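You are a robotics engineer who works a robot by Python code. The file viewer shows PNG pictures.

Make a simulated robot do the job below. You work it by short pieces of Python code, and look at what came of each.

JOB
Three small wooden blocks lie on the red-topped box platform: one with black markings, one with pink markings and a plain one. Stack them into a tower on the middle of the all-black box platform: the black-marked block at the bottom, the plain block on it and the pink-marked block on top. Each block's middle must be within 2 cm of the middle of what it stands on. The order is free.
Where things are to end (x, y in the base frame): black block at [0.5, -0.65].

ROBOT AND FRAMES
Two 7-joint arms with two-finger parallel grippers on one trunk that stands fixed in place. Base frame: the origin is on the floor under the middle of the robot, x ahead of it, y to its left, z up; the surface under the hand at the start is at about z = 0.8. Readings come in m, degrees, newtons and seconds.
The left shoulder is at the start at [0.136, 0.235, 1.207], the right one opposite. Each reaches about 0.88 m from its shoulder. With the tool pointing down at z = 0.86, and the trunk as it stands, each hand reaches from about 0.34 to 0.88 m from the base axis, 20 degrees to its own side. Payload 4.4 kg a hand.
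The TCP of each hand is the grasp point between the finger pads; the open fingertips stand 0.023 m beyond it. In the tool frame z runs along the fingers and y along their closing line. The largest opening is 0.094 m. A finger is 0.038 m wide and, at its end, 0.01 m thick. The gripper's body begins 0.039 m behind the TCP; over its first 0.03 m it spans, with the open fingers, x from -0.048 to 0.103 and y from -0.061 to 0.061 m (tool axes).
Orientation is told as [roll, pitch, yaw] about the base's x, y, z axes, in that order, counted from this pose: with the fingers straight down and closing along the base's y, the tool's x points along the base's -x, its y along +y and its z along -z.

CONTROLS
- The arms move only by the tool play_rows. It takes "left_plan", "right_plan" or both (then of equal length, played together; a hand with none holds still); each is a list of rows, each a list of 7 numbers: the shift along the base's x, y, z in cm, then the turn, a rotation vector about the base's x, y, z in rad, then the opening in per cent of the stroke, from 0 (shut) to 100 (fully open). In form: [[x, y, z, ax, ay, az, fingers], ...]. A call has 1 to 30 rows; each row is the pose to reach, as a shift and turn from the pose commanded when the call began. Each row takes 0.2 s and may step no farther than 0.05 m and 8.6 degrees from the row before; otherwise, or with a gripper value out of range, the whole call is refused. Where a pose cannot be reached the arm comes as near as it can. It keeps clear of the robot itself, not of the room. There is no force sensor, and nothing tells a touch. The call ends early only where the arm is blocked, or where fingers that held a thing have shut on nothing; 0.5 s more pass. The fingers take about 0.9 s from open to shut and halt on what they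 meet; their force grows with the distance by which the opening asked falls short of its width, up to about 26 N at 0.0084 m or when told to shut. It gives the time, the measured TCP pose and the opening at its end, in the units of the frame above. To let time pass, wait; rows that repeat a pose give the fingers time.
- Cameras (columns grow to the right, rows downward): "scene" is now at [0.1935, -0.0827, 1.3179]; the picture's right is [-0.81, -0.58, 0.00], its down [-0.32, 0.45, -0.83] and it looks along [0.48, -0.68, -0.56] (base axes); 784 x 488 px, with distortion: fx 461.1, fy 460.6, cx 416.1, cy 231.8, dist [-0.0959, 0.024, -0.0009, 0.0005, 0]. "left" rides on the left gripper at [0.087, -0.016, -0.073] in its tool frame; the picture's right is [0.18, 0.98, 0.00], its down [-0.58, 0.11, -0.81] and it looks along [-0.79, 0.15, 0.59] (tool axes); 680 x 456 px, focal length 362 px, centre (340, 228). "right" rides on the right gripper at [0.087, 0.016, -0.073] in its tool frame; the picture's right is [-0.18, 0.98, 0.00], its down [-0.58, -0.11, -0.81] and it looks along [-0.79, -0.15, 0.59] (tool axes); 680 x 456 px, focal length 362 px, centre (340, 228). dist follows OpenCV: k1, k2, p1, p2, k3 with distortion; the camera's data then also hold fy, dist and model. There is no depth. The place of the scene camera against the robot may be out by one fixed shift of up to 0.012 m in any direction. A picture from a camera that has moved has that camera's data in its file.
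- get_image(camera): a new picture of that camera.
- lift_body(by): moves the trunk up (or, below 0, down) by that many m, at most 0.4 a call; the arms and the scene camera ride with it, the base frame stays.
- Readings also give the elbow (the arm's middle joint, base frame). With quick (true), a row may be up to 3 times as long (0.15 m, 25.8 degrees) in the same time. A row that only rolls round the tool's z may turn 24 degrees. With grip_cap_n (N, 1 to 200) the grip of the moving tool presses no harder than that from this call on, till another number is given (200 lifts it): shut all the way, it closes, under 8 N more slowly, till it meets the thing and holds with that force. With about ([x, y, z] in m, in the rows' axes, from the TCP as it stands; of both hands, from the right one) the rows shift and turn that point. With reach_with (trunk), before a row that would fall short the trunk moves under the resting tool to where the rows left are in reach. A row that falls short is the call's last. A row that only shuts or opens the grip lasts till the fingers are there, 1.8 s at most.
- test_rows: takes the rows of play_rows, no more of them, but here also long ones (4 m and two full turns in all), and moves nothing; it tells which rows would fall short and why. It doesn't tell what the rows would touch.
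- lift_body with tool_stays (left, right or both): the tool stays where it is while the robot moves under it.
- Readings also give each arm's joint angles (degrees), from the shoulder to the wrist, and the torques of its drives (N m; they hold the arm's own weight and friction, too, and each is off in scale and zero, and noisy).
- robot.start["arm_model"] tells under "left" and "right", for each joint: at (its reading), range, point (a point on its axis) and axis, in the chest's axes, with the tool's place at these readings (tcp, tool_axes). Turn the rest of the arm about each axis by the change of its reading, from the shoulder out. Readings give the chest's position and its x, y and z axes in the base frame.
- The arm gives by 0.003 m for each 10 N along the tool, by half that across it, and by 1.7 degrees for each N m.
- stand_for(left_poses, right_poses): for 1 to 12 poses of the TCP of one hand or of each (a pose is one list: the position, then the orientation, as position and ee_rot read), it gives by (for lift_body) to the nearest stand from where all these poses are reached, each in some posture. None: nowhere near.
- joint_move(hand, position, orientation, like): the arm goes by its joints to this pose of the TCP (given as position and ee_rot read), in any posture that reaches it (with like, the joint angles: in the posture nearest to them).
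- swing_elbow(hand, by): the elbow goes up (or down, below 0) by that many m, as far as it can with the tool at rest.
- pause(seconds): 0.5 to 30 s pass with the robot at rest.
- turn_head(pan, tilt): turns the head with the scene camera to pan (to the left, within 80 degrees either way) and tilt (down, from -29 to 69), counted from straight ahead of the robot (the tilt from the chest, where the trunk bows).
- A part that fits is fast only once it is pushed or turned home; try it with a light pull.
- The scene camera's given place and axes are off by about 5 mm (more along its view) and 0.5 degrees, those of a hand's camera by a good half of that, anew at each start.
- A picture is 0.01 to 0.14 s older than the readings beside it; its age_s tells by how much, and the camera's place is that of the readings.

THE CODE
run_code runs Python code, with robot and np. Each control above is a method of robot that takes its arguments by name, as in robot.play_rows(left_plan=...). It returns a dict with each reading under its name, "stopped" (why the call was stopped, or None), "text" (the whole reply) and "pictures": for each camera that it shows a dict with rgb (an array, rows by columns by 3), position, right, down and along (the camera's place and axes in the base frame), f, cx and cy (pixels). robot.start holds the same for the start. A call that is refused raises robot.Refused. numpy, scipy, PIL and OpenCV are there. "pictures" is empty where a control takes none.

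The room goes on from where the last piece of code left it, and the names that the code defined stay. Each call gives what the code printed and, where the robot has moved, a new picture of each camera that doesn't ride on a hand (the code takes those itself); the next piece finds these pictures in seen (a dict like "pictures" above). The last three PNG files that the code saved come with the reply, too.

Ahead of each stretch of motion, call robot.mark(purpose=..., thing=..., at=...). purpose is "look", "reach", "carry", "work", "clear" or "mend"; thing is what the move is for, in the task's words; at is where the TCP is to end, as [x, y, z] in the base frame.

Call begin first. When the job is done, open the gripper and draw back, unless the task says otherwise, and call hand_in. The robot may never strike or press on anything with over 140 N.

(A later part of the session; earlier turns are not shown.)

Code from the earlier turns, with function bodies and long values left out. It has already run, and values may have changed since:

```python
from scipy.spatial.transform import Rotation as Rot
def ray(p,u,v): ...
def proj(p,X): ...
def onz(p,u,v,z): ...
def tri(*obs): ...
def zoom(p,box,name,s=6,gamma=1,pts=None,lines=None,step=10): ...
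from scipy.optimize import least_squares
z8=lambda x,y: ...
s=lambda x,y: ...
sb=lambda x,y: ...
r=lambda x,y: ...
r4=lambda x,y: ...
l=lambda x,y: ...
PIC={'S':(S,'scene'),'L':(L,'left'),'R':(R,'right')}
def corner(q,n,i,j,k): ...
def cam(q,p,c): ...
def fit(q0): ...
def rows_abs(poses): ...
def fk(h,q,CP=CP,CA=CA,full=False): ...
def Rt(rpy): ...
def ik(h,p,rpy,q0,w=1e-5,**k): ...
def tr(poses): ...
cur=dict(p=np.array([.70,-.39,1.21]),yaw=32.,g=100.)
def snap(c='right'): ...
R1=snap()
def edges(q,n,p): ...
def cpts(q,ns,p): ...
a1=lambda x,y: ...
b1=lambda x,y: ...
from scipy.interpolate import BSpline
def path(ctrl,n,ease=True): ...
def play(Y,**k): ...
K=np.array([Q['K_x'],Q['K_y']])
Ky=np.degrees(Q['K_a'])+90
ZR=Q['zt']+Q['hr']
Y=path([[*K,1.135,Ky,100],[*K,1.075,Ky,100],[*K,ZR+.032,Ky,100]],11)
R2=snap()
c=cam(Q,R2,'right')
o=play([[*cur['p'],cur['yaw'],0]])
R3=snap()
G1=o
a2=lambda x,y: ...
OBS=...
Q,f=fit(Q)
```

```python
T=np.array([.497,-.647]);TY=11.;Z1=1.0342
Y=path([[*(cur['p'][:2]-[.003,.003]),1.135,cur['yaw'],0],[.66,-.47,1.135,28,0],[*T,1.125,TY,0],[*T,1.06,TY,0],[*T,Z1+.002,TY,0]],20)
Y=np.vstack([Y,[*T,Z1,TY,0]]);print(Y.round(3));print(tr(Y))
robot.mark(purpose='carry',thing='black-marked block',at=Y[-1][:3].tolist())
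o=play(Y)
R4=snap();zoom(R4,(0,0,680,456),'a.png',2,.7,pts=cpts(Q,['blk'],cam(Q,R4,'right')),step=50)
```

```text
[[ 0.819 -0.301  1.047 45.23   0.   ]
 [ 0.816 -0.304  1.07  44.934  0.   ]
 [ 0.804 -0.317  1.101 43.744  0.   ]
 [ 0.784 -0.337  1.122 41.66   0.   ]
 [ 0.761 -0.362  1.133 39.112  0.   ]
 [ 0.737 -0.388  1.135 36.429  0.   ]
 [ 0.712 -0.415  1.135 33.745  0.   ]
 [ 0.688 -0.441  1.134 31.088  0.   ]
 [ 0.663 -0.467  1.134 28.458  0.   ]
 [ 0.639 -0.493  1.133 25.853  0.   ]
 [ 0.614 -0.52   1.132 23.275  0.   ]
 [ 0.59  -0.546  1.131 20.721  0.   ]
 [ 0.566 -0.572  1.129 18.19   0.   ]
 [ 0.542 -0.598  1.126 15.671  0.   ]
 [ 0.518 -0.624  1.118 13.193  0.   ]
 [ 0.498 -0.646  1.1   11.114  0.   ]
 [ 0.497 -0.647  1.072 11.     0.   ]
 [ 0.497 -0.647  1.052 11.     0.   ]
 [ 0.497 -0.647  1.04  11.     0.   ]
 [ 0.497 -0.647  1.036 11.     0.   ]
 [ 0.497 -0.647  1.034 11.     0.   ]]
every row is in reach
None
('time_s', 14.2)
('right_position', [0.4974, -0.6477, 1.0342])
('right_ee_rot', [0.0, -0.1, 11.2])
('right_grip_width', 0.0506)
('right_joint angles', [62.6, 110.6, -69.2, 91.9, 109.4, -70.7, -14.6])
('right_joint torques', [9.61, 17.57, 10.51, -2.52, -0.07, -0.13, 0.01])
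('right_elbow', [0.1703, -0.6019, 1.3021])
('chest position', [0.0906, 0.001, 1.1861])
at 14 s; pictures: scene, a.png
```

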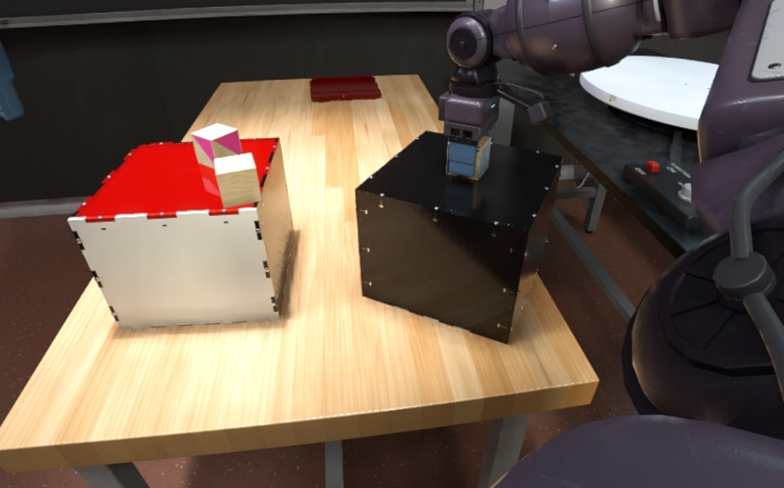

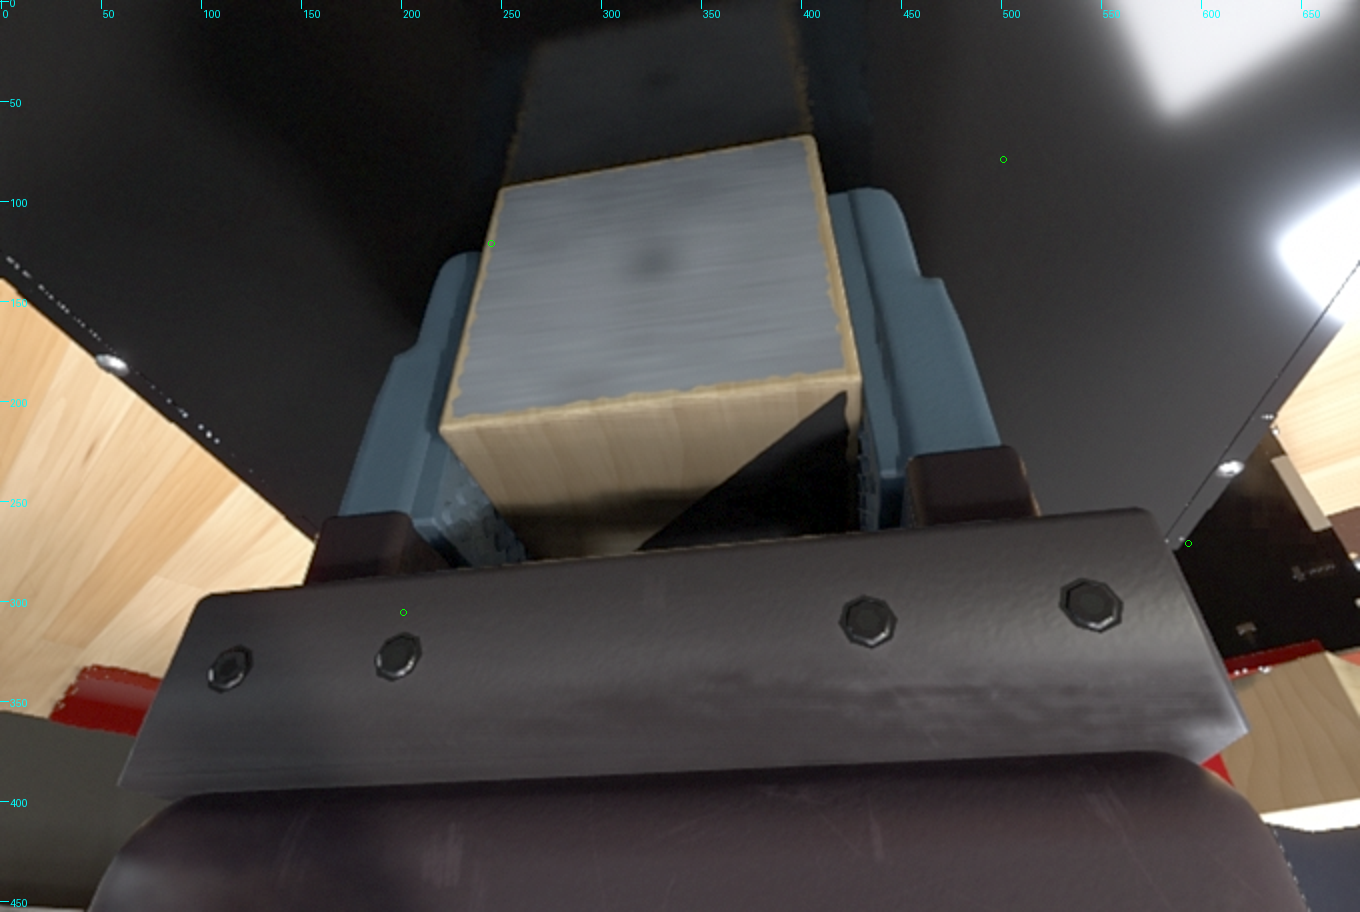

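```python
W=np.array([Q['W_x'],Q['W_y']]);Wy=np.degrees(Q['W_a']);PK=np.array([Q['P_x'],Q['P_y']]);Py=np.degrees(Q['P_a'])
cur['g']=100.
Y=path([[*T,1.125,TY,100],[.60,-.52,1.13,-10,100],[*W,1.125,Wy,100],[*W,1.07,Wy,100],[*W,1.0345,Wy,100]],17);print(Y.round(3))
print(tr(Y))
rest=[[*W,1.11,Wy,0],[*T,1.13,TY,0],[*T,1.085,TY,0],[*T,1.17,TY,100],[.81,-.45,1.11,Py,100],[*PK,1.08,Py,100],[*PK,1.035,Py,100],[*T,1.18,11,100],[*T,1.135,11,100],[*T,1.24,11,100]]
print(tr(list(Y)+rest))
print(proj(cam(Q,seen['scene'],'scene'),[[Q['blk_x'],Q['blk_y'],1.003]]))
```

```text
[[  0.497  -0.647   1.046  10.956 100.   ]
 [  0.499  -0.644   1.068  10.553 100.   ]
 [  0.508  -0.634   1.099   8.806 100.   ]
 [  0.524  -0.613   1.12    5.429 100.   ]
 [  0.545  -0.588   1.127   1.202 100.   ]
 [  0.566  -0.561   1.128  -3.138 100.   ]
 [  0.588  -0.535   1.129  -7.426 100.   ]
 [  0.61   -0.509   1.129 -11.663 100.   ]
 [  0.631  -0.483   1.128 -15.848 100.   ]
 [  0.653  -0.457   1.128 -19.982 100.   ]
 [  0.675  -0.431   1.125 -24.08  100.   ]
 [  0.697  -0.406   1.118 -28.091 100.   ]
 [  0.71   -0.39    1.095 -30.567 100.   ]
 [  0.71   -0.39    1.068 -30.567 100.   ]
 [  0.71   -0.39    1.05  -30.567 100.   ]
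 [  0.71   -0.39    1.038 -30.567 100.   ]
 [  0.71   -0.39    1.034 -30.567 100.   ]]
every row is in reach
right hand would fall short: row 23 (row 23: the arm is stretched; short by 0.007 m and 0.0 degrees; another posture of the arm reaches the last pose; with reach_with the robot looks for a place from which the rows are in reach)
[[467.04516772 171.03588215]]
at 14 s; pictures: scene
```

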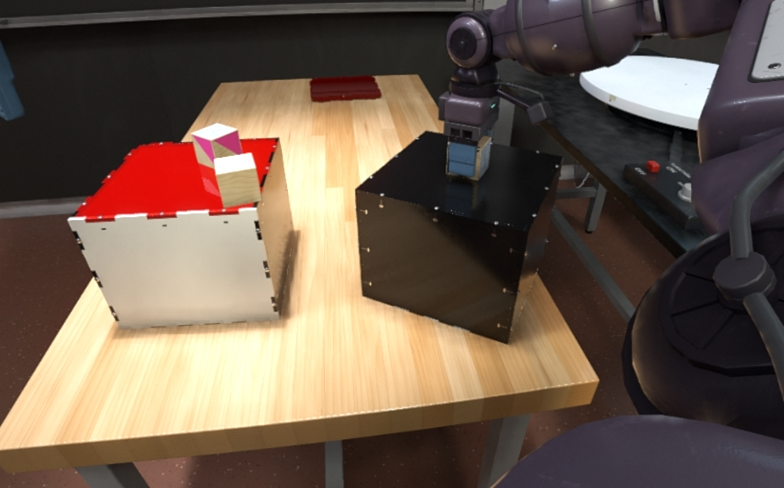

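```python
robot.mark(purpose='clear',thing='black-marked block',at=cur['p'].tolist())
o=play([[*cur['p'],cur['yaw'],100]])
R5=snap()
assert o['right_grip_width']>.085
robot.mark(purpose='reach',thing='plain block',at=Y[-1][:3].tolist())
o=play(Y)
R6=snap();zoom(R5,(0,0,680,456),'b.png',1,.7,step=50);zoom(R6,(0,0,680,456),'a.png',2,.7,pts=cpts(Q,['W'],cam(Q,R6,'right')),step=50)
```

```text
None
('time_s', 15.4)
('right_position', [0.4974, -0.6477, 1.0341])
('right_ee_rot', [0.0, -0.2, 11.2])
('right_grip_width', 0.0936)
('right_joint angles', [62.6, 110.7, -69.2, 91.9, 109.4, -70.7, -14.7])
('right_joint torques', [9.82, 17.4, 10.85, -2.69, -0.05, -0.26, -0.01])
('right_elbow', [0.1703, -0.6019, 1.3021])
('chest position', [0.0908, 0.0009, 1.1861])
None
('time_s', 19.2)
('right_position', [0.7096, -0.3886, 1.035])
('right_ee_rot', [0.2, 0.0, -30.3])
('right_grip_width', 0.0936)
('right_joint angles', [82.7, 71.3, -64.8, 79.7, 91.9, -88.4, 57.2])
('right_joint torques', [23.96, 11.63, 11.35, 0.32, -0.06, -0.19, 0.08])
('right_elbow', [0.3854, -0.5183, 1.201])
('chest position', [0.0913, 0.0009, 1.1854])
at 19 s; pictures: scene, b.png, a.png
```

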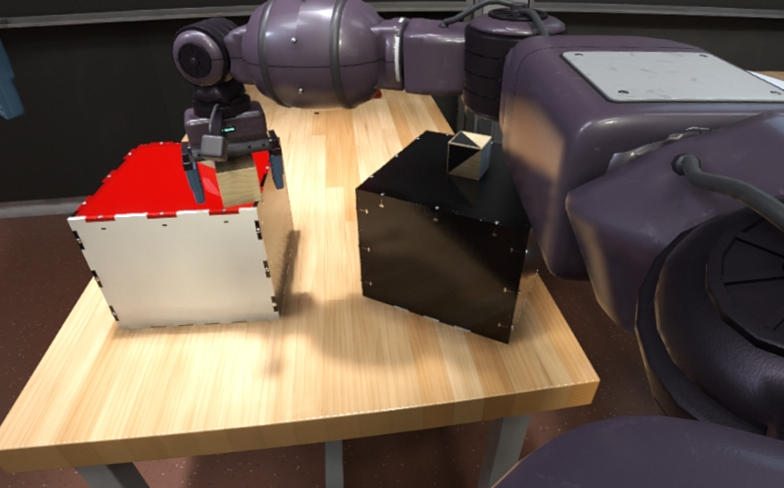

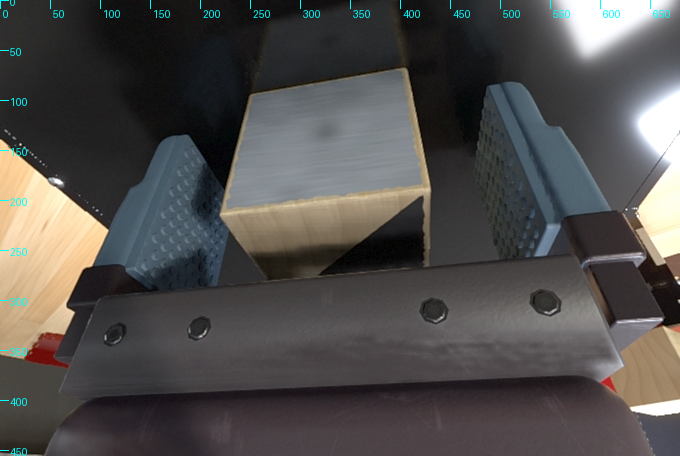

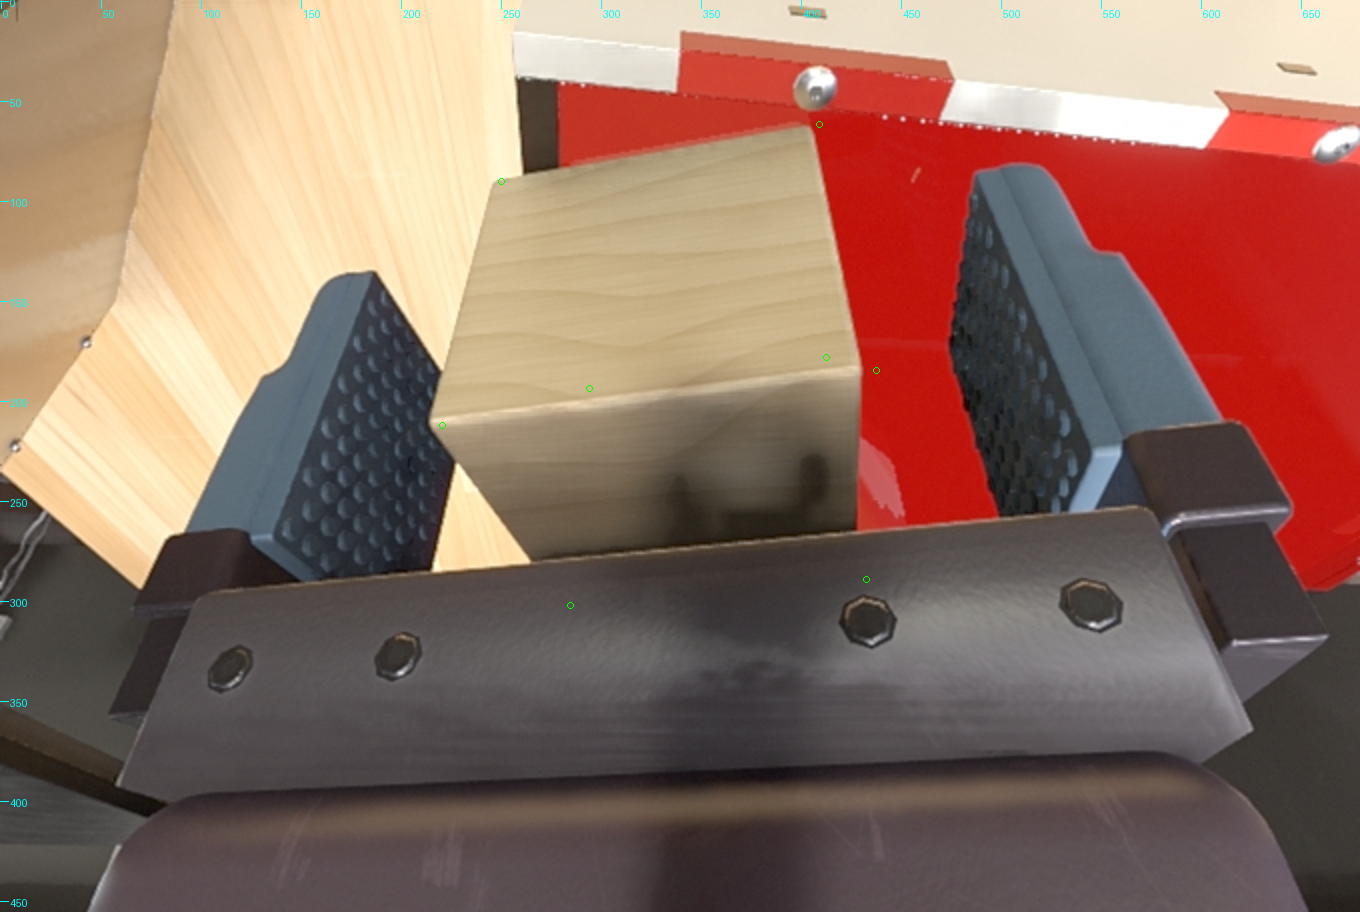

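```python
o=play([[*cur['p'],cur['yaw'],0]]);G2=o
R7=snap()
assert .046<o['right_grip_width']<.054
Z2=o['right_position'][2]+.0503
T2=T+.0008*np.array([np.cos(np.radians(TY)),np.sin(np.radians(TY))])
Y=path([[*cur['p'][:2],1.12,cur['yaw'],0],[.60,-.52,1.15,-8,0],[*T2,1.15,TY,0],[*T2,1.11,TY,0],[*T2,Z2+.002,TY,0]],16)
Y=np.vstack([Y,[*T2,Z2,TY,0]]);t=tr(Y);print(Y.round(3),t);assert 'every row' in t
robot.mark(purpose='carry',thing='plain block',at=Y[-1][:3].tolist())
o=play(Y)
R8=snap();zoom(R7,(0,0,680,456),'b.png',1,.7,step=50);zoom(R8,(0,0,680,456),'a.png',2,.7,step=50)
zoom(snap('scene'),(420,90,520,200),'c.png',8,.8)
```

```text
None
('time_s', 20.8)
('right_position', [0.7096, -0.3885, 1.0349])
('right_ee_rot', [0.1, 0.0, -30.3])
('right_grip_width', 0.0505)
('right_joint angles', [82.7, 71.3, -64.9, 79.7, 91.9, -88.5, 57.3])
('right_joint torques', [24.34, 11.75, 11.51, 0.42, 0.02, -0.2, 0.02])
('right_elbow', [0.3854, -0.5183, 1.201])
('chest position', [0.0913, 0.0009, 1.1853])
[[  0.71   -0.391   1.046 -30.512   0.   ]
 [  0.707  -0.393   1.069 -30.013   0.   ]
 [  0.697  -0.405   1.1   -28.004   0.   ]
 [  0.68   -0.425   1.122 -24.48    0.   ]
 [  0.659  -0.45    1.134 -20.146   0.   ]
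 [  0.637  -0.476   1.14  -15.63    0.   ]
 [  0.615  -0.503   1.144 -11.196   0.   ]
 [  0.593  -0.53    1.147  -6.857   0.   ]
 [  0.571  -0.556   1.149  -2.624   0.   ]
 [  0.549  -0.583   1.15    1.494   0.   ]
 [  0.527  -0.61    1.149   5.547   0.   ]
 [  0.506  -0.637   1.143   9.528   0.   ]
 [  0.498  -0.647   1.122  11.      0.   ]
 [  0.498  -0.647   1.103  11.      0.   ]
 [  0.498  -0.647   1.091  11.      0.   ]
 [  0.498  -0.647   1.087  11.      0.   ]
 [  0.498  -0.647   1.085  11.      0.   ]] every row is in reach
stopped in row 6 (right hand): the held thing left the tool; the commanded pose is now the measured one
('time_s', 22.6)
('right_position', [0.6559, -0.4526, 1.1365])
('right_ee_rot', [-0.1, -0.3, -19.7])
('right_grip_width', 0.0)
('right_joint angles', [85.9, 84.0, -61.2, 85.6, 97.9, -96.4, 42.4])
('right_joint torques', [20.14, 10.09, 11.45, -0.76, -0.01, -0.21, 0.02])
('right_elbow', [0.326, -0.555, 1.2527])
('chest position', [0.0898, -0.0001, 1.1871])
time_s: 22.6
left_position: [0.5491, -0.0928, 1.2505]
left_ee_rot: [0.0, -0.1, 0.0]
left_grip_width: 0.0939
left_joint angles: [117.6, 30.5, -62.9, 86.7, -73.7, 103.8, -94.5]
left_joint torques: [24.0, 6.77, 8.47, -0.36, -0.3, 0.16, 0.07]
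left_elbow: [0.4911, 0.2363, 1.3237]
right_position: [0.6559, -0.4526, 1.1365]
right_ee_rot: [-0.1, -0.3, -19.7]
right_grip_width: 0.0
right_joint angles: [85.9, 84.0, -61.2, 85.6, 97.9, -96.4, 42.4]
right_joint torques: [20.14, 10.09, 11.45, -0.76, -0.01, -0.21, 0.02]
right_elbow: [0.326, -0.555, 1.2527]
right joints allow a turn about the tool's z of: [130.0, -210.0]
trunk travel left (down, up): [-0.195, 0.193]
chest position: [0.0898, -0.0001, 1.1871]
chest axes: [[0.9732, -0.0001, -0.2299], [0.0001, 1.0, 0.0001], [0.2299, -0.0001, 0.9732]]
head pan, tilt: [-54.4, 33.8]
stopped in row 6 (right hand): the held thing left the tool; the commanded pose is now the measured one
at 23 s; pictures: scene, b.png, a.png, c.png
```

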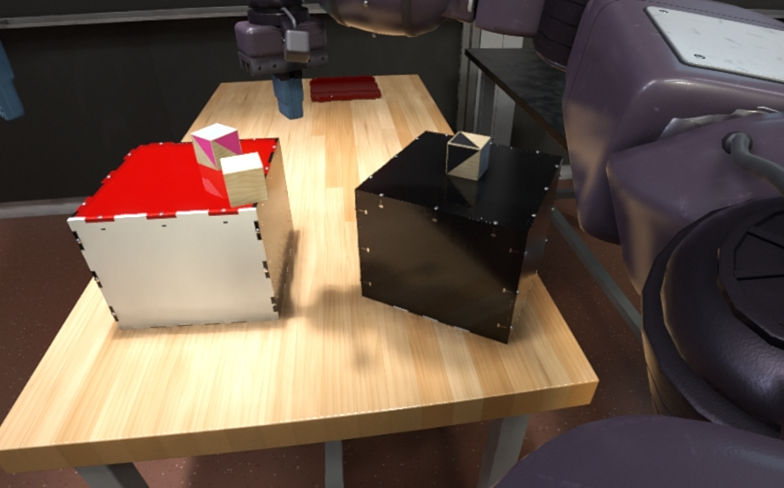

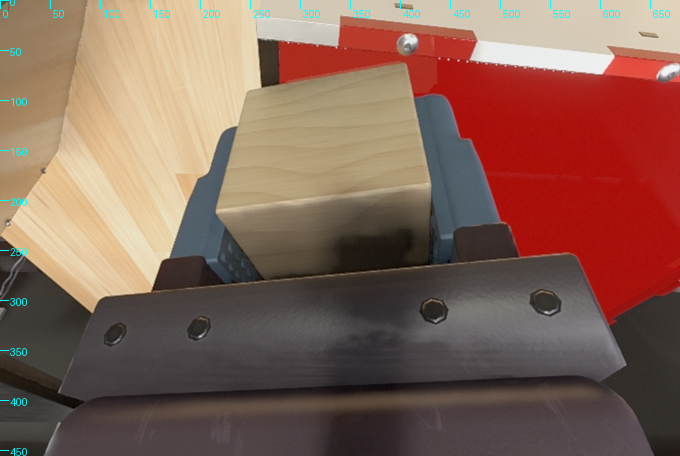

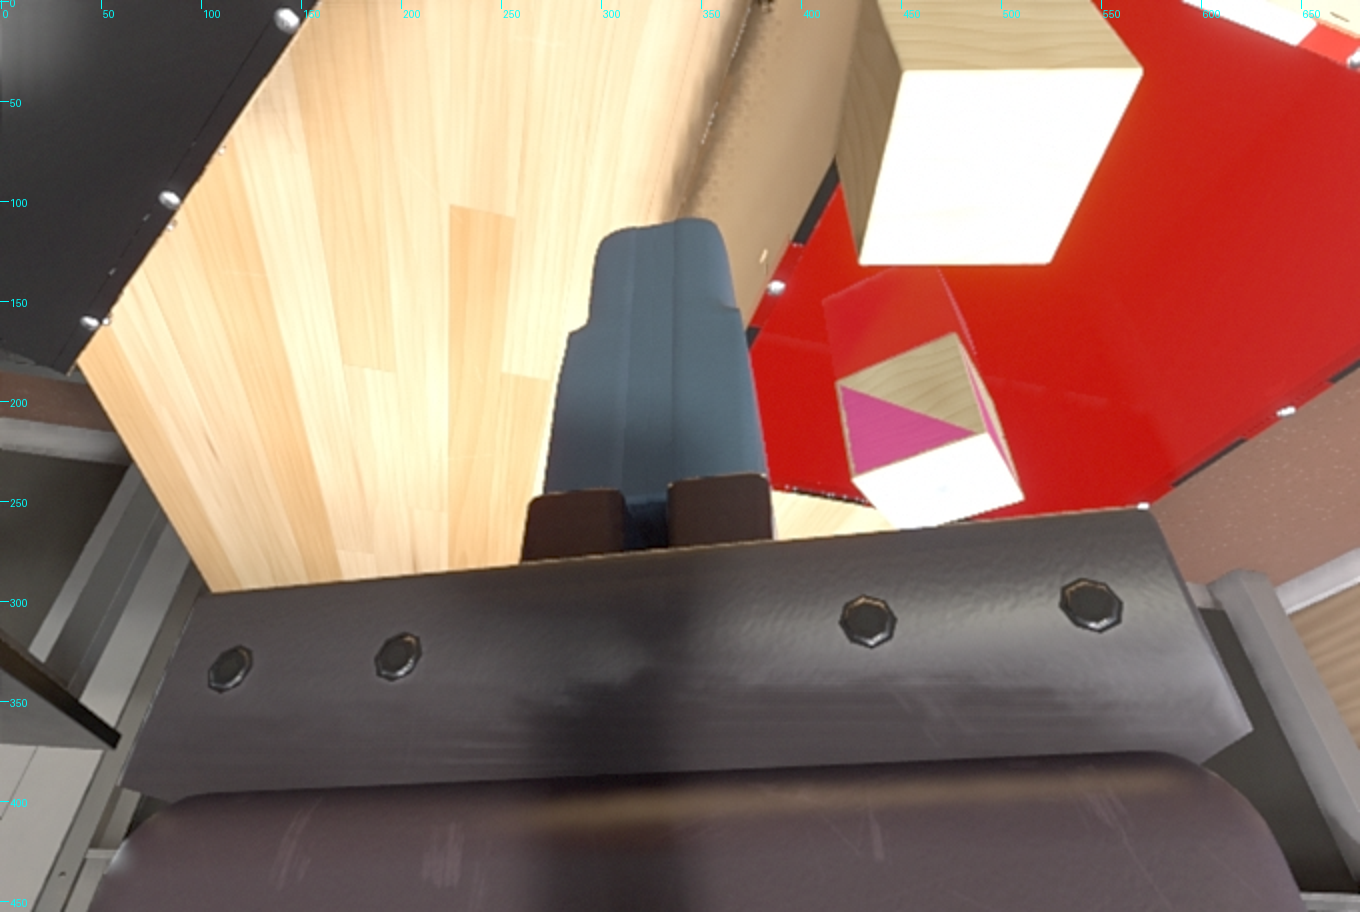

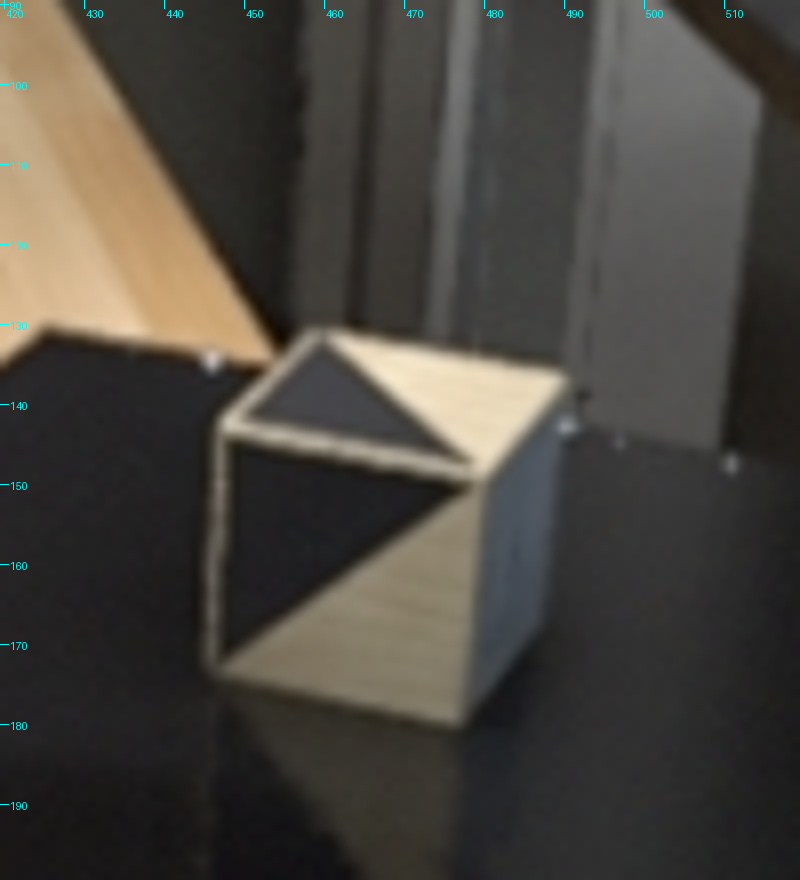

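```python
cur.update(p=np.array(o['right_position']),yaw=o['right_ee_rot'][2],g=0.);RPY0=o['right_ee_rot']
S8=snap('scene')
zoom(S8,(185,115,295,220),'b.png',8,1.5)
def fitcube(obs,x0,z=None,size=.0504):
    def res(x):
        q=dict(Q);q.update(W_x=x[0],W_y=x[1],W_a=np.radians(x[2]),W_s=size,hr=(x[3] if z is None else z)-Q['zt'])
        return np.concatenate([proj(p,corner(q,'W',*m))[0]-uv for p,m,uv in obs])
    f=least_squares(res,x0);print(f.x.round(4),f.fun.round(1));return f.x
c8=cam(Q,R8,'right');h=lambda x,y:np.array([x/2-.5,y/2-.5])
ob=[(c8,(-1,-1,1),h(903,70)),(c8,(-1,1,1),h(1143,69)),(c8,(1,1,1),h(1050,263)),(c8,(1,-1,1),h(859,264)),(c8,(1,-1,0),h(835,157))]
fitcube(ob,[*W,Wy,1.003]);xw=fitcube(ob,[*W,Wy],z=1.003)
ob=[(c8,(-1,-1,1),h(853,482)),(c8,(-1,1,1),h(986,432)),(c8,(1,1,1),h(1024,498)),(c8,(-1,-1,0),h(836,381)),(c8,(-1,1,0),h(955,332))]
fitcube(ob,[*PK,Py,1.003]);xp=fitcube(ob,[*PK,Py],z=1.003)
cs=cam(Q,S8,'scene');k8=lambda x,y:np.array([420+x/8-.5,90+y/8-.5])
ob=[(cs,(1,1,1),k8(217,425)),(cs,(-1,1,1),k8(484,478)),(cs,(-1,-1,1),k8(570,375)),(cs,(1,-1,1),k8(315,326)),(cs,(1,1,0),k8(204,672)),(cs,(-1,1,0),k8(464,728)),(cs,(-1,-1,0),k8(545,620))]
xk=fitcube(ob,[*T,11],z=1.003)
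a=Q['red_a'];d=xw[:2]-[Q['red_x'],Q['red_y']];print('in red frame',d@[np.cos(a),np.sin(a)],d@[-np.sin(a),np.cos(a)])
```

```text
[  0.7013  -0.3977 -29.7066   1.0043] [ 0.5  0.6  0.4 -0.6 -0.8 -0.6  0.   0.1 -0.5  0.6]
[  0.7021  -0.3976 -29.7236] [ 0.8  0.8 -0.3 -0.3 -1.  -1.1  0.4 -0.4 -0.1  0.5]
[ 0.8315 -0.441   4.5238  1.0039] [ 0.  -0.7  0.6  0.6  0.1 -0.2 -0.3  0.5 -0.5 -0.2]
[ 0.8326 -0.4411  4.5437] [ 0.2 -0.9  0.5  0.5 -0.1 -0.4 -0.1  0.6 -0.6  0. ]
[ 0.4979 -0.6478 11.0111] [ 0.4 -0.2  0.1 -0.4 -0.2  0.3  0.2  0.6  0.3 -0.  -0.4 -0.1 -0.3 -0. ]
in red frame -0.08319458751997227 -0.10848499446238762
at 23 s; pictures: b.png
```

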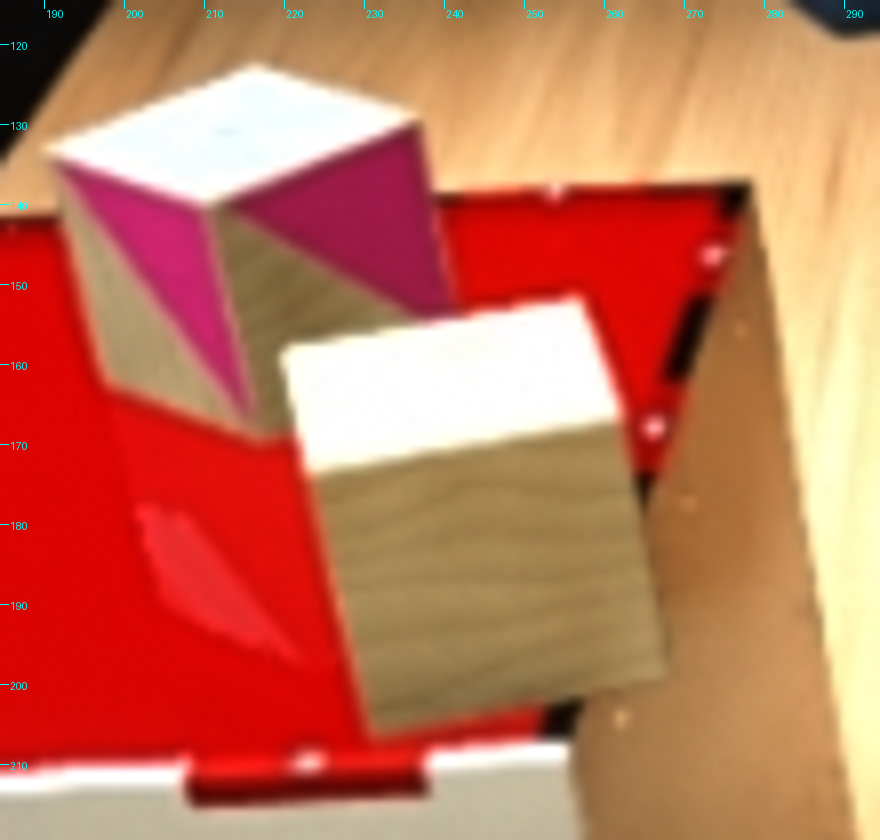

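```python
cur['R']=Rot.from_euler('xyz',RPY0,degrees=True)
def rows_abs(poses):
    out=[]
    for p in poses:
        Rg=Rot.from_euler('xyz',[0,p[5] if len(p)>5 else 0,p[3]],degrees=True)
        out.append([*((np.array(p[:3])-cur['p'])*100).round(4).tolist(),*(Rg*cur['R'].inv()).as_rotvec().round(6).tolist(),float(p[4])])
    return out
def play(Y,**k):
    o=robot.play_rows(right_plan=rows_abs(Y),**k)
    print(o['stopped'],*[ (n,o[n]) for n in('time_s','right_position','right_ee_rot','right_grip_width','right_joint angles','right_joint torques','right_elbow')],sep='\n')
    p=Y[-1]
    if o['stopped'] is None: cur.update(p=np.array(p[:3],float),yaw=float(p[3]),g=float(p[4]),R=Rot.from_euler('xyz',[0,p[5] if len(p)>5 else 0,p[3]],degrees=True))
    else:
        print(o['text']);cur.update(p=np.array(o['right_position']),yaw=o['right_ee_rot'][2],R=Rot.from_euler('xyz',o['right_ee_rot'],degrees=True))
    return o
W=np.array([.7013,-.3983]);Wy=-29.8;cur['g']=100.
Y=path([[*W,1.13,Wy,100],[*W,1.08,Wy,100],[*W,1.0305,Wy,100]],15);print(Y.round(3));t=tr(Y);assert 'every row' in t
robot.mark(purpose='mend',thing='plain block',at=Y[-1][:3].tolist())
o=play(Y)
R9=snap();zoom(R9,(0,0,680,456),'a.png',2,.8,step=50)
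```

```text
[[  0.659  -0.449   1.136 -20.333 100.   ]
 [  0.664  -0.442   1.135 -21.598 100.   ]
 [  0.673  -0.432   1.133 -23.484 100.   ]
 [  0.681  -0.422   1.13  -25.346 100.   ]
 [  0.689  -0.413   1.126 -27.153 100.   ]
 [  0.697  -0.404   1.119 -28.79  100.   ]
 [  0.701  -0.398   1.108 -29.767 100.   ]
 [  0.701  -0.398   1.094 -29.8   100.   ]
 [  0.701  -0.398   1.081 -29.8   100.   ]
 [  0.701  -0.398   1.068 -29.8   100.   ]
 [  0.701  -0.398   1.054 -29.8   100.   ]
 [  0.701  -0.398   1.044 -29.8   100.   ]
 [  0.701  -0.398   1.036 -29.8   100.   ]
 [  0.701  -0.398   1.032 -29.8   100.   ]
 [  0.701  -0.398   1.03  -29.8   100.   ]]
None
('time_s', 26.0)
('right_position', [0.7018, -0.3991, 1.0299])
('right_ee_rot', [0.0, 0.3, -30.0])
('right_grip_width', 0.0941)
('right_joint angles', [81.5, 72.5, -64.8, 80.7, 92.2, -88.1, 56.3])
('right_joint torques', [23.25, 11.5, 11.66, 0.21, -0.09, -0.15, -0.01])
('right_elbow', [0.3779, -0.523, 1.206])
at 26 s; pictures: scene, a.png
```

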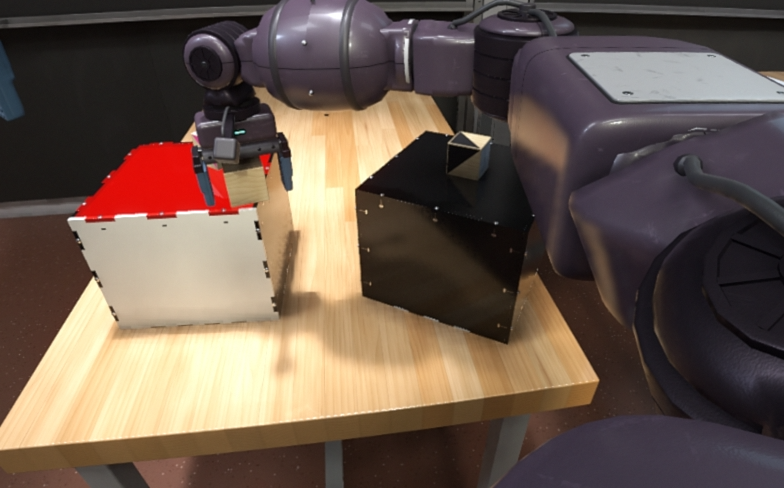

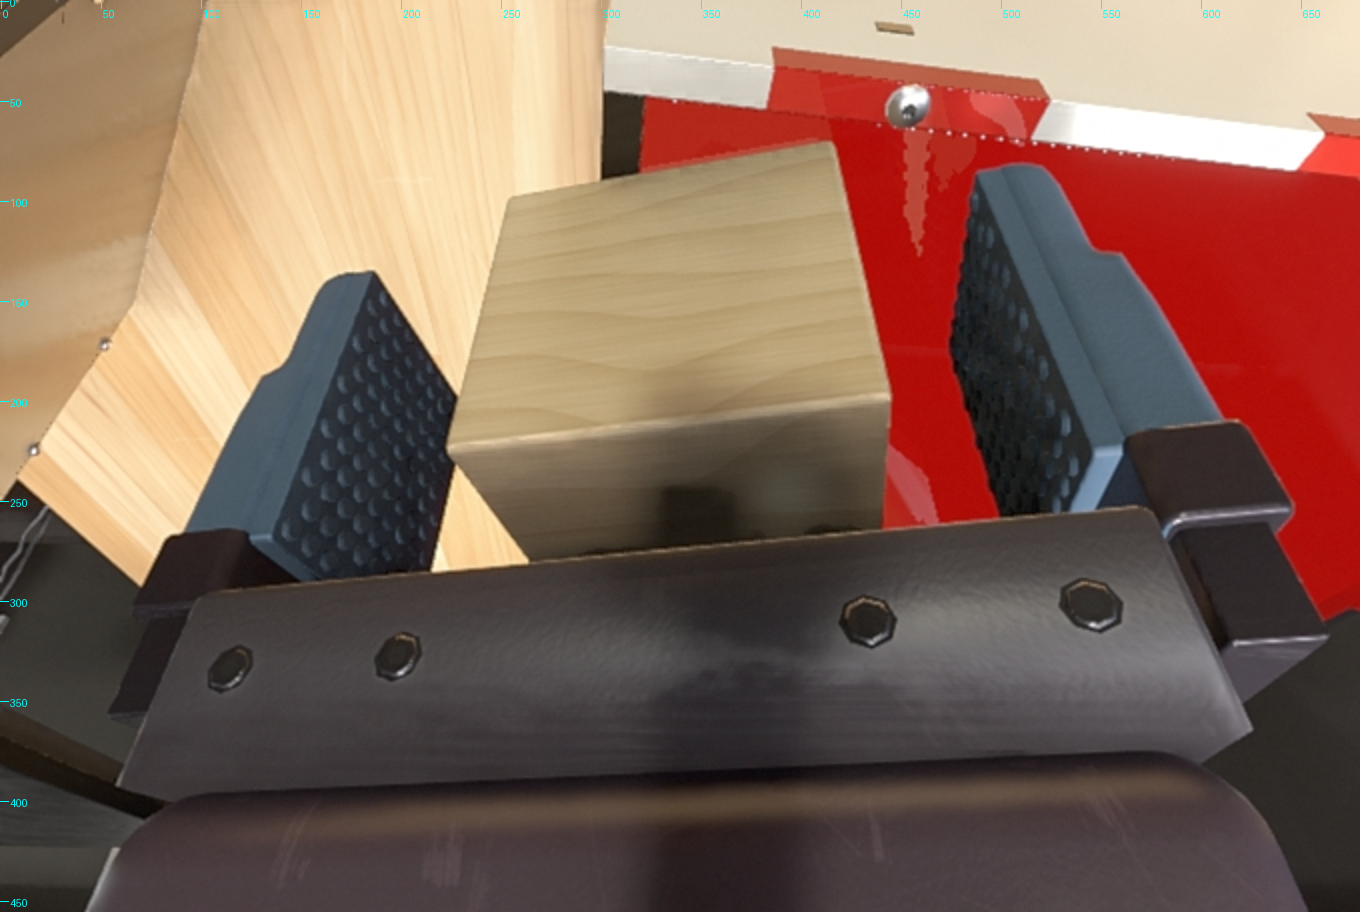

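```python
o=play([[*cur['p'],cur['yaw'],0]]);G2=o;R10=snap()
assert .046<o['right_grip_width']<.054
Y=path([[*W,1.045,Wy,0],[*(W+[.004,.004]),1.0655,Wy,0]],6)
robot.mark(purpose='mend',thing='plain block',at=Y[-1][:3].tolist())
o=play(Y);R11=snap()
zoom(R10,(0,0,680,456),'a.png',2,.8,step=50);zoom(R11,(0,0,680,456),'b.png',2,.8,step=50)
```

```text
None
('time_s', 27.4)
('right_position', [0.7018, -0.399, 1.0298])
('right_ee_rot', [0.0, 0.3, -30.0])
('right_grip_width', 0.0505)
('right_joint angles', [81.4, 72.5, -64.8, 80.7, 92.2, -88.0, 56.3])
('right_joint torques', [23.74, 12.26, 11.55, 0.3, -0.03, -0.24, 0.02])
('right_elbow', [0.3779, -0.523, 1.206])
None
('time_s', 28.8)
('right_position', [0.7058, -0.3952, 1.0636])
('right_ee_rot', [0.0, 0.3, -30.0])
('right_grip_width', 0.0505)
('right_joint angles', [84.2, 72.5, -63.5, 79.9, 93.0, -91.7, 56.4])
('right_joint torques', [24.4, 11.16, 11.84, -0.15, -0.01, -0.33, 0.02])
('right_elbow', [0.3805, -0.5213, 1.2173])
at 29 s; pictures: scene, a.png, b.png
```

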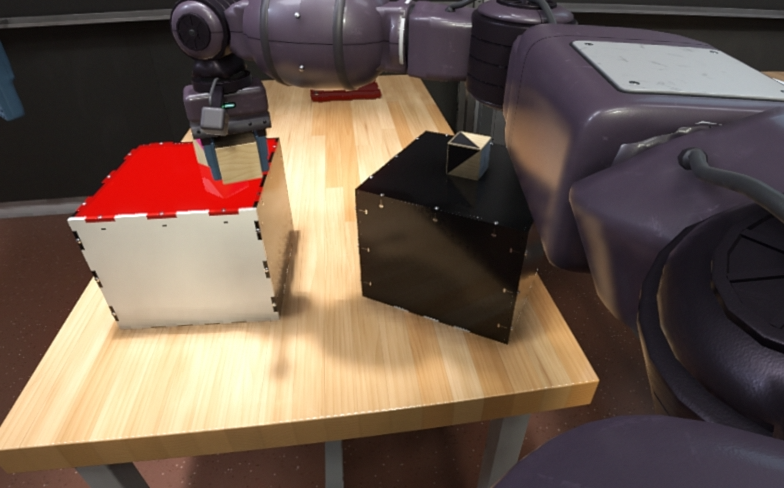

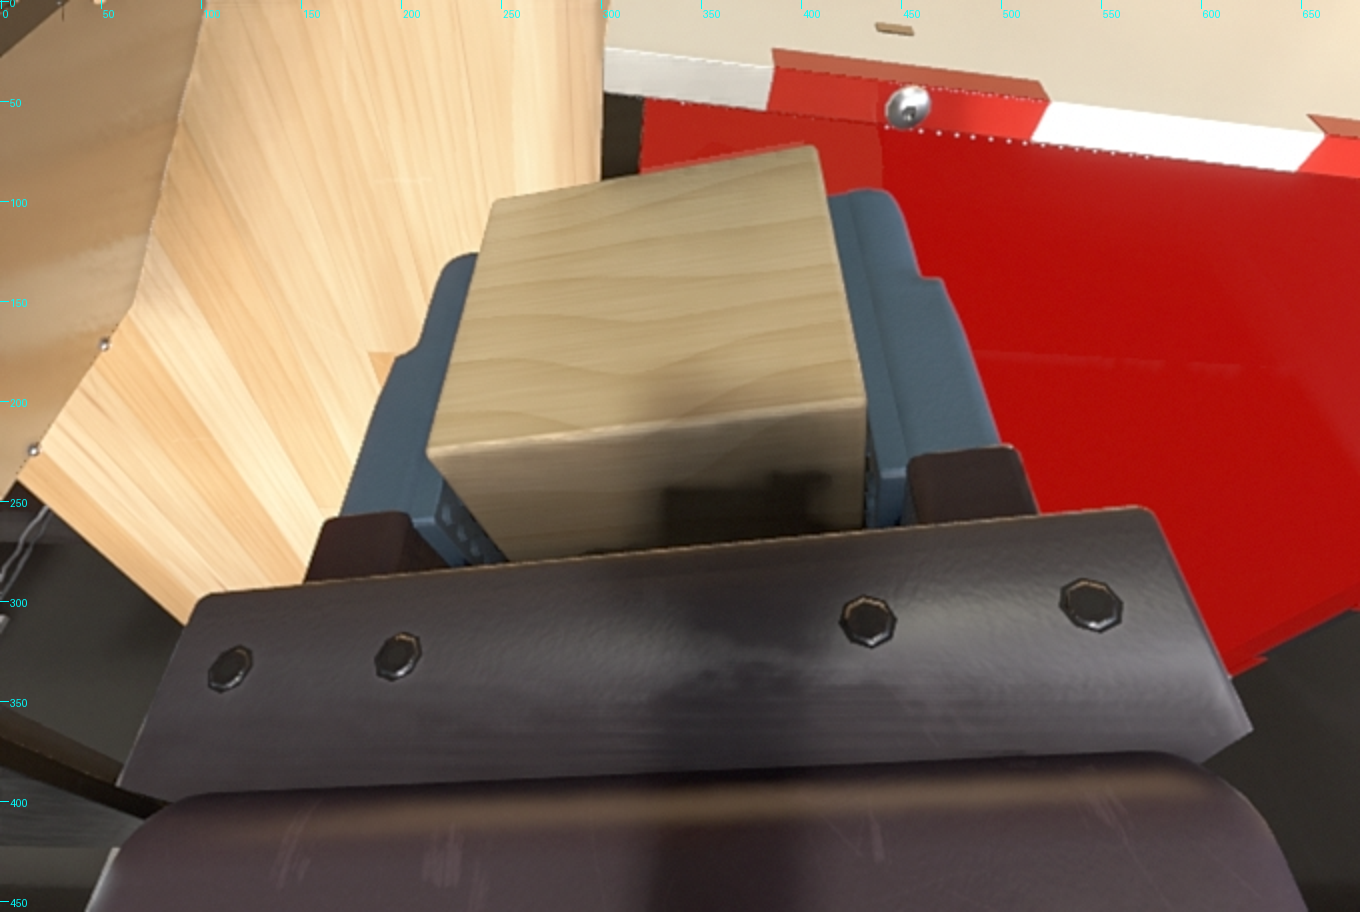

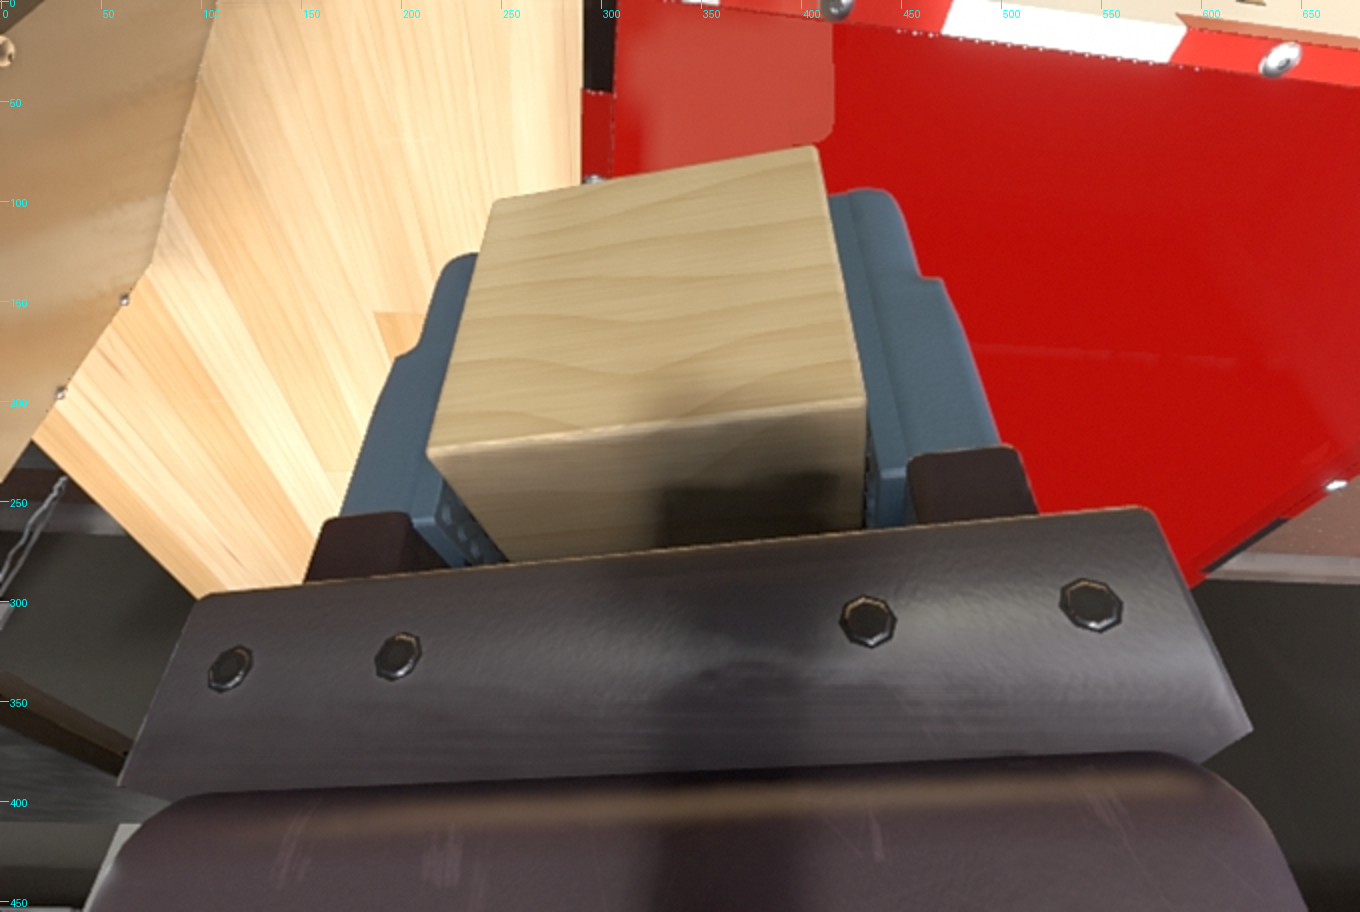

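```python
def inhand(p,o,px):
    c=cam(Q,p,'right');tp=np.array(o['right_position']);yw=o['right_ee_rot'][2]
    x=fitcube([(c,m,h(*u)) for m,u in zip([(-1,-1,0),(-1,1,0),(-1,1,1),(-1,-1,1)],px)],[*tp[:2],yw,tp[2]-.03])
    a=np.radians(yw);d=x[:2]-tp[:2];r=np.array([d@[np.cos(a),np.sin(a)],d@[-np.sin(a),np.cos(a)],x[3]-tp[2]]);print('in hand',r.round(4));return r
ik_=inhand(R3,G1,[(499,188),(813,133),(862,376),(439,427)])
iw=inhand(R10,G2,[(493,200),(817,143),(867,400),(425,452)])
fw=np.array([np.cos(np.radians(TY)),np.sin(np.radians(TY))])
T2=T+(ik_[0]-iw[0])*fw;Z2=G2['right_position'][2]+.0502
Y=path([[*(cur['p'][:2]-[.012,.015]),1.11,cur['yaw']+2,0],[.60,-.52,1.14,-8,0],[*T2,1.145,TY,0],[*T2,1.105,TY,0],[*T2,Z2+.002,TY,0]],17)
Y=np.vstack([Y,[*T2,Z2,TY,0]]);t=tr(Y);print(Y.round(3),t);assert 'every row' in t
robot.mark(purpose='carry',thing='plain block',at=Y[-1][:3].tolist())
o=play(Y)
R12=snap();zoom(R12,(0,0,680,456),'a.png',2,.7,step=50)
zoom(snap('scene'),(420,90,520,200),'c.png',8,.8)
```

```text
[ 0.821  -0.2986 44.8198  1.0018] [-0.1 -0.6 -0.8  0.2  0.4 -0.2  0.3  0.5]
in hand [ 0.0007  0.0005 -0.0325]
[  0.7021  -0.402  -30.0503   1.0028] [-0.4 -0.7 -1.3  0.2  0.7 -0.1  0.6  0.5]
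in hand [ 0.0018 -0.0024 -0.027 ]
[[  0.703  -0.398   1.074 -29.318   0.   ]
 [  0.695  -0.407   1.089 -27.898   0.   ]
 [  0.68   -0.425   1.107 -24.911   0.   ]
 [  0.663  -0.445   1.118 -21.35    0.   ]
 [  0.645  -0.467   1.126 -17.519   0.   ]
 [  0.626  -0.489   1.131 -13.682   0.   ]
 [  0.608  -0.511   1.135  -9.948   0.   ]
 [  0.59   -0.533   1.138  -6.315   0.   ]
 [  0.571  -0.555   1.141  -2.782   0.   ]
 [  0.553  -0.578   1.142   0.654   0.   ]
 [  0.534  -0.6     1.143   4.023   0.   ]
 [  0.516  -0.623   1.141   7.383   0.   ]
 [  0.498  -0.644   1.133  10.559   0.   ]
 [  0.496  -0.647   1.111  11.      0.   ]
 [  0.496  -0.647   1.095  11.      0.   ]
 [  0.496  -0.647   1.085  11.      0.   ]
 [  0.496  -0.647   1.082  11.      0.   ]
 [  0.496  -0.647   1.08   11.      0.   ]] every row is in reach
None
('time_s', 32.7)
('right_position', [0.4952, -0.6487, 1.0803])
('right_ee_rot', [-0.1, 0.2, 10.9])
('right_grip_width', 0.0505)
('right_joint angles', [64.7, 112.3, -65.9, 91.2, 110.2, -76.9, -14.7])
('right_joint torques', [8.71, 15.63, 10.55, -2.63, -0.02, -0.3, 0.06])
('right_elbow', [0.159, -0.5955, 1.3092])
at 33 s; pictures: scene, a.png, c.png
```

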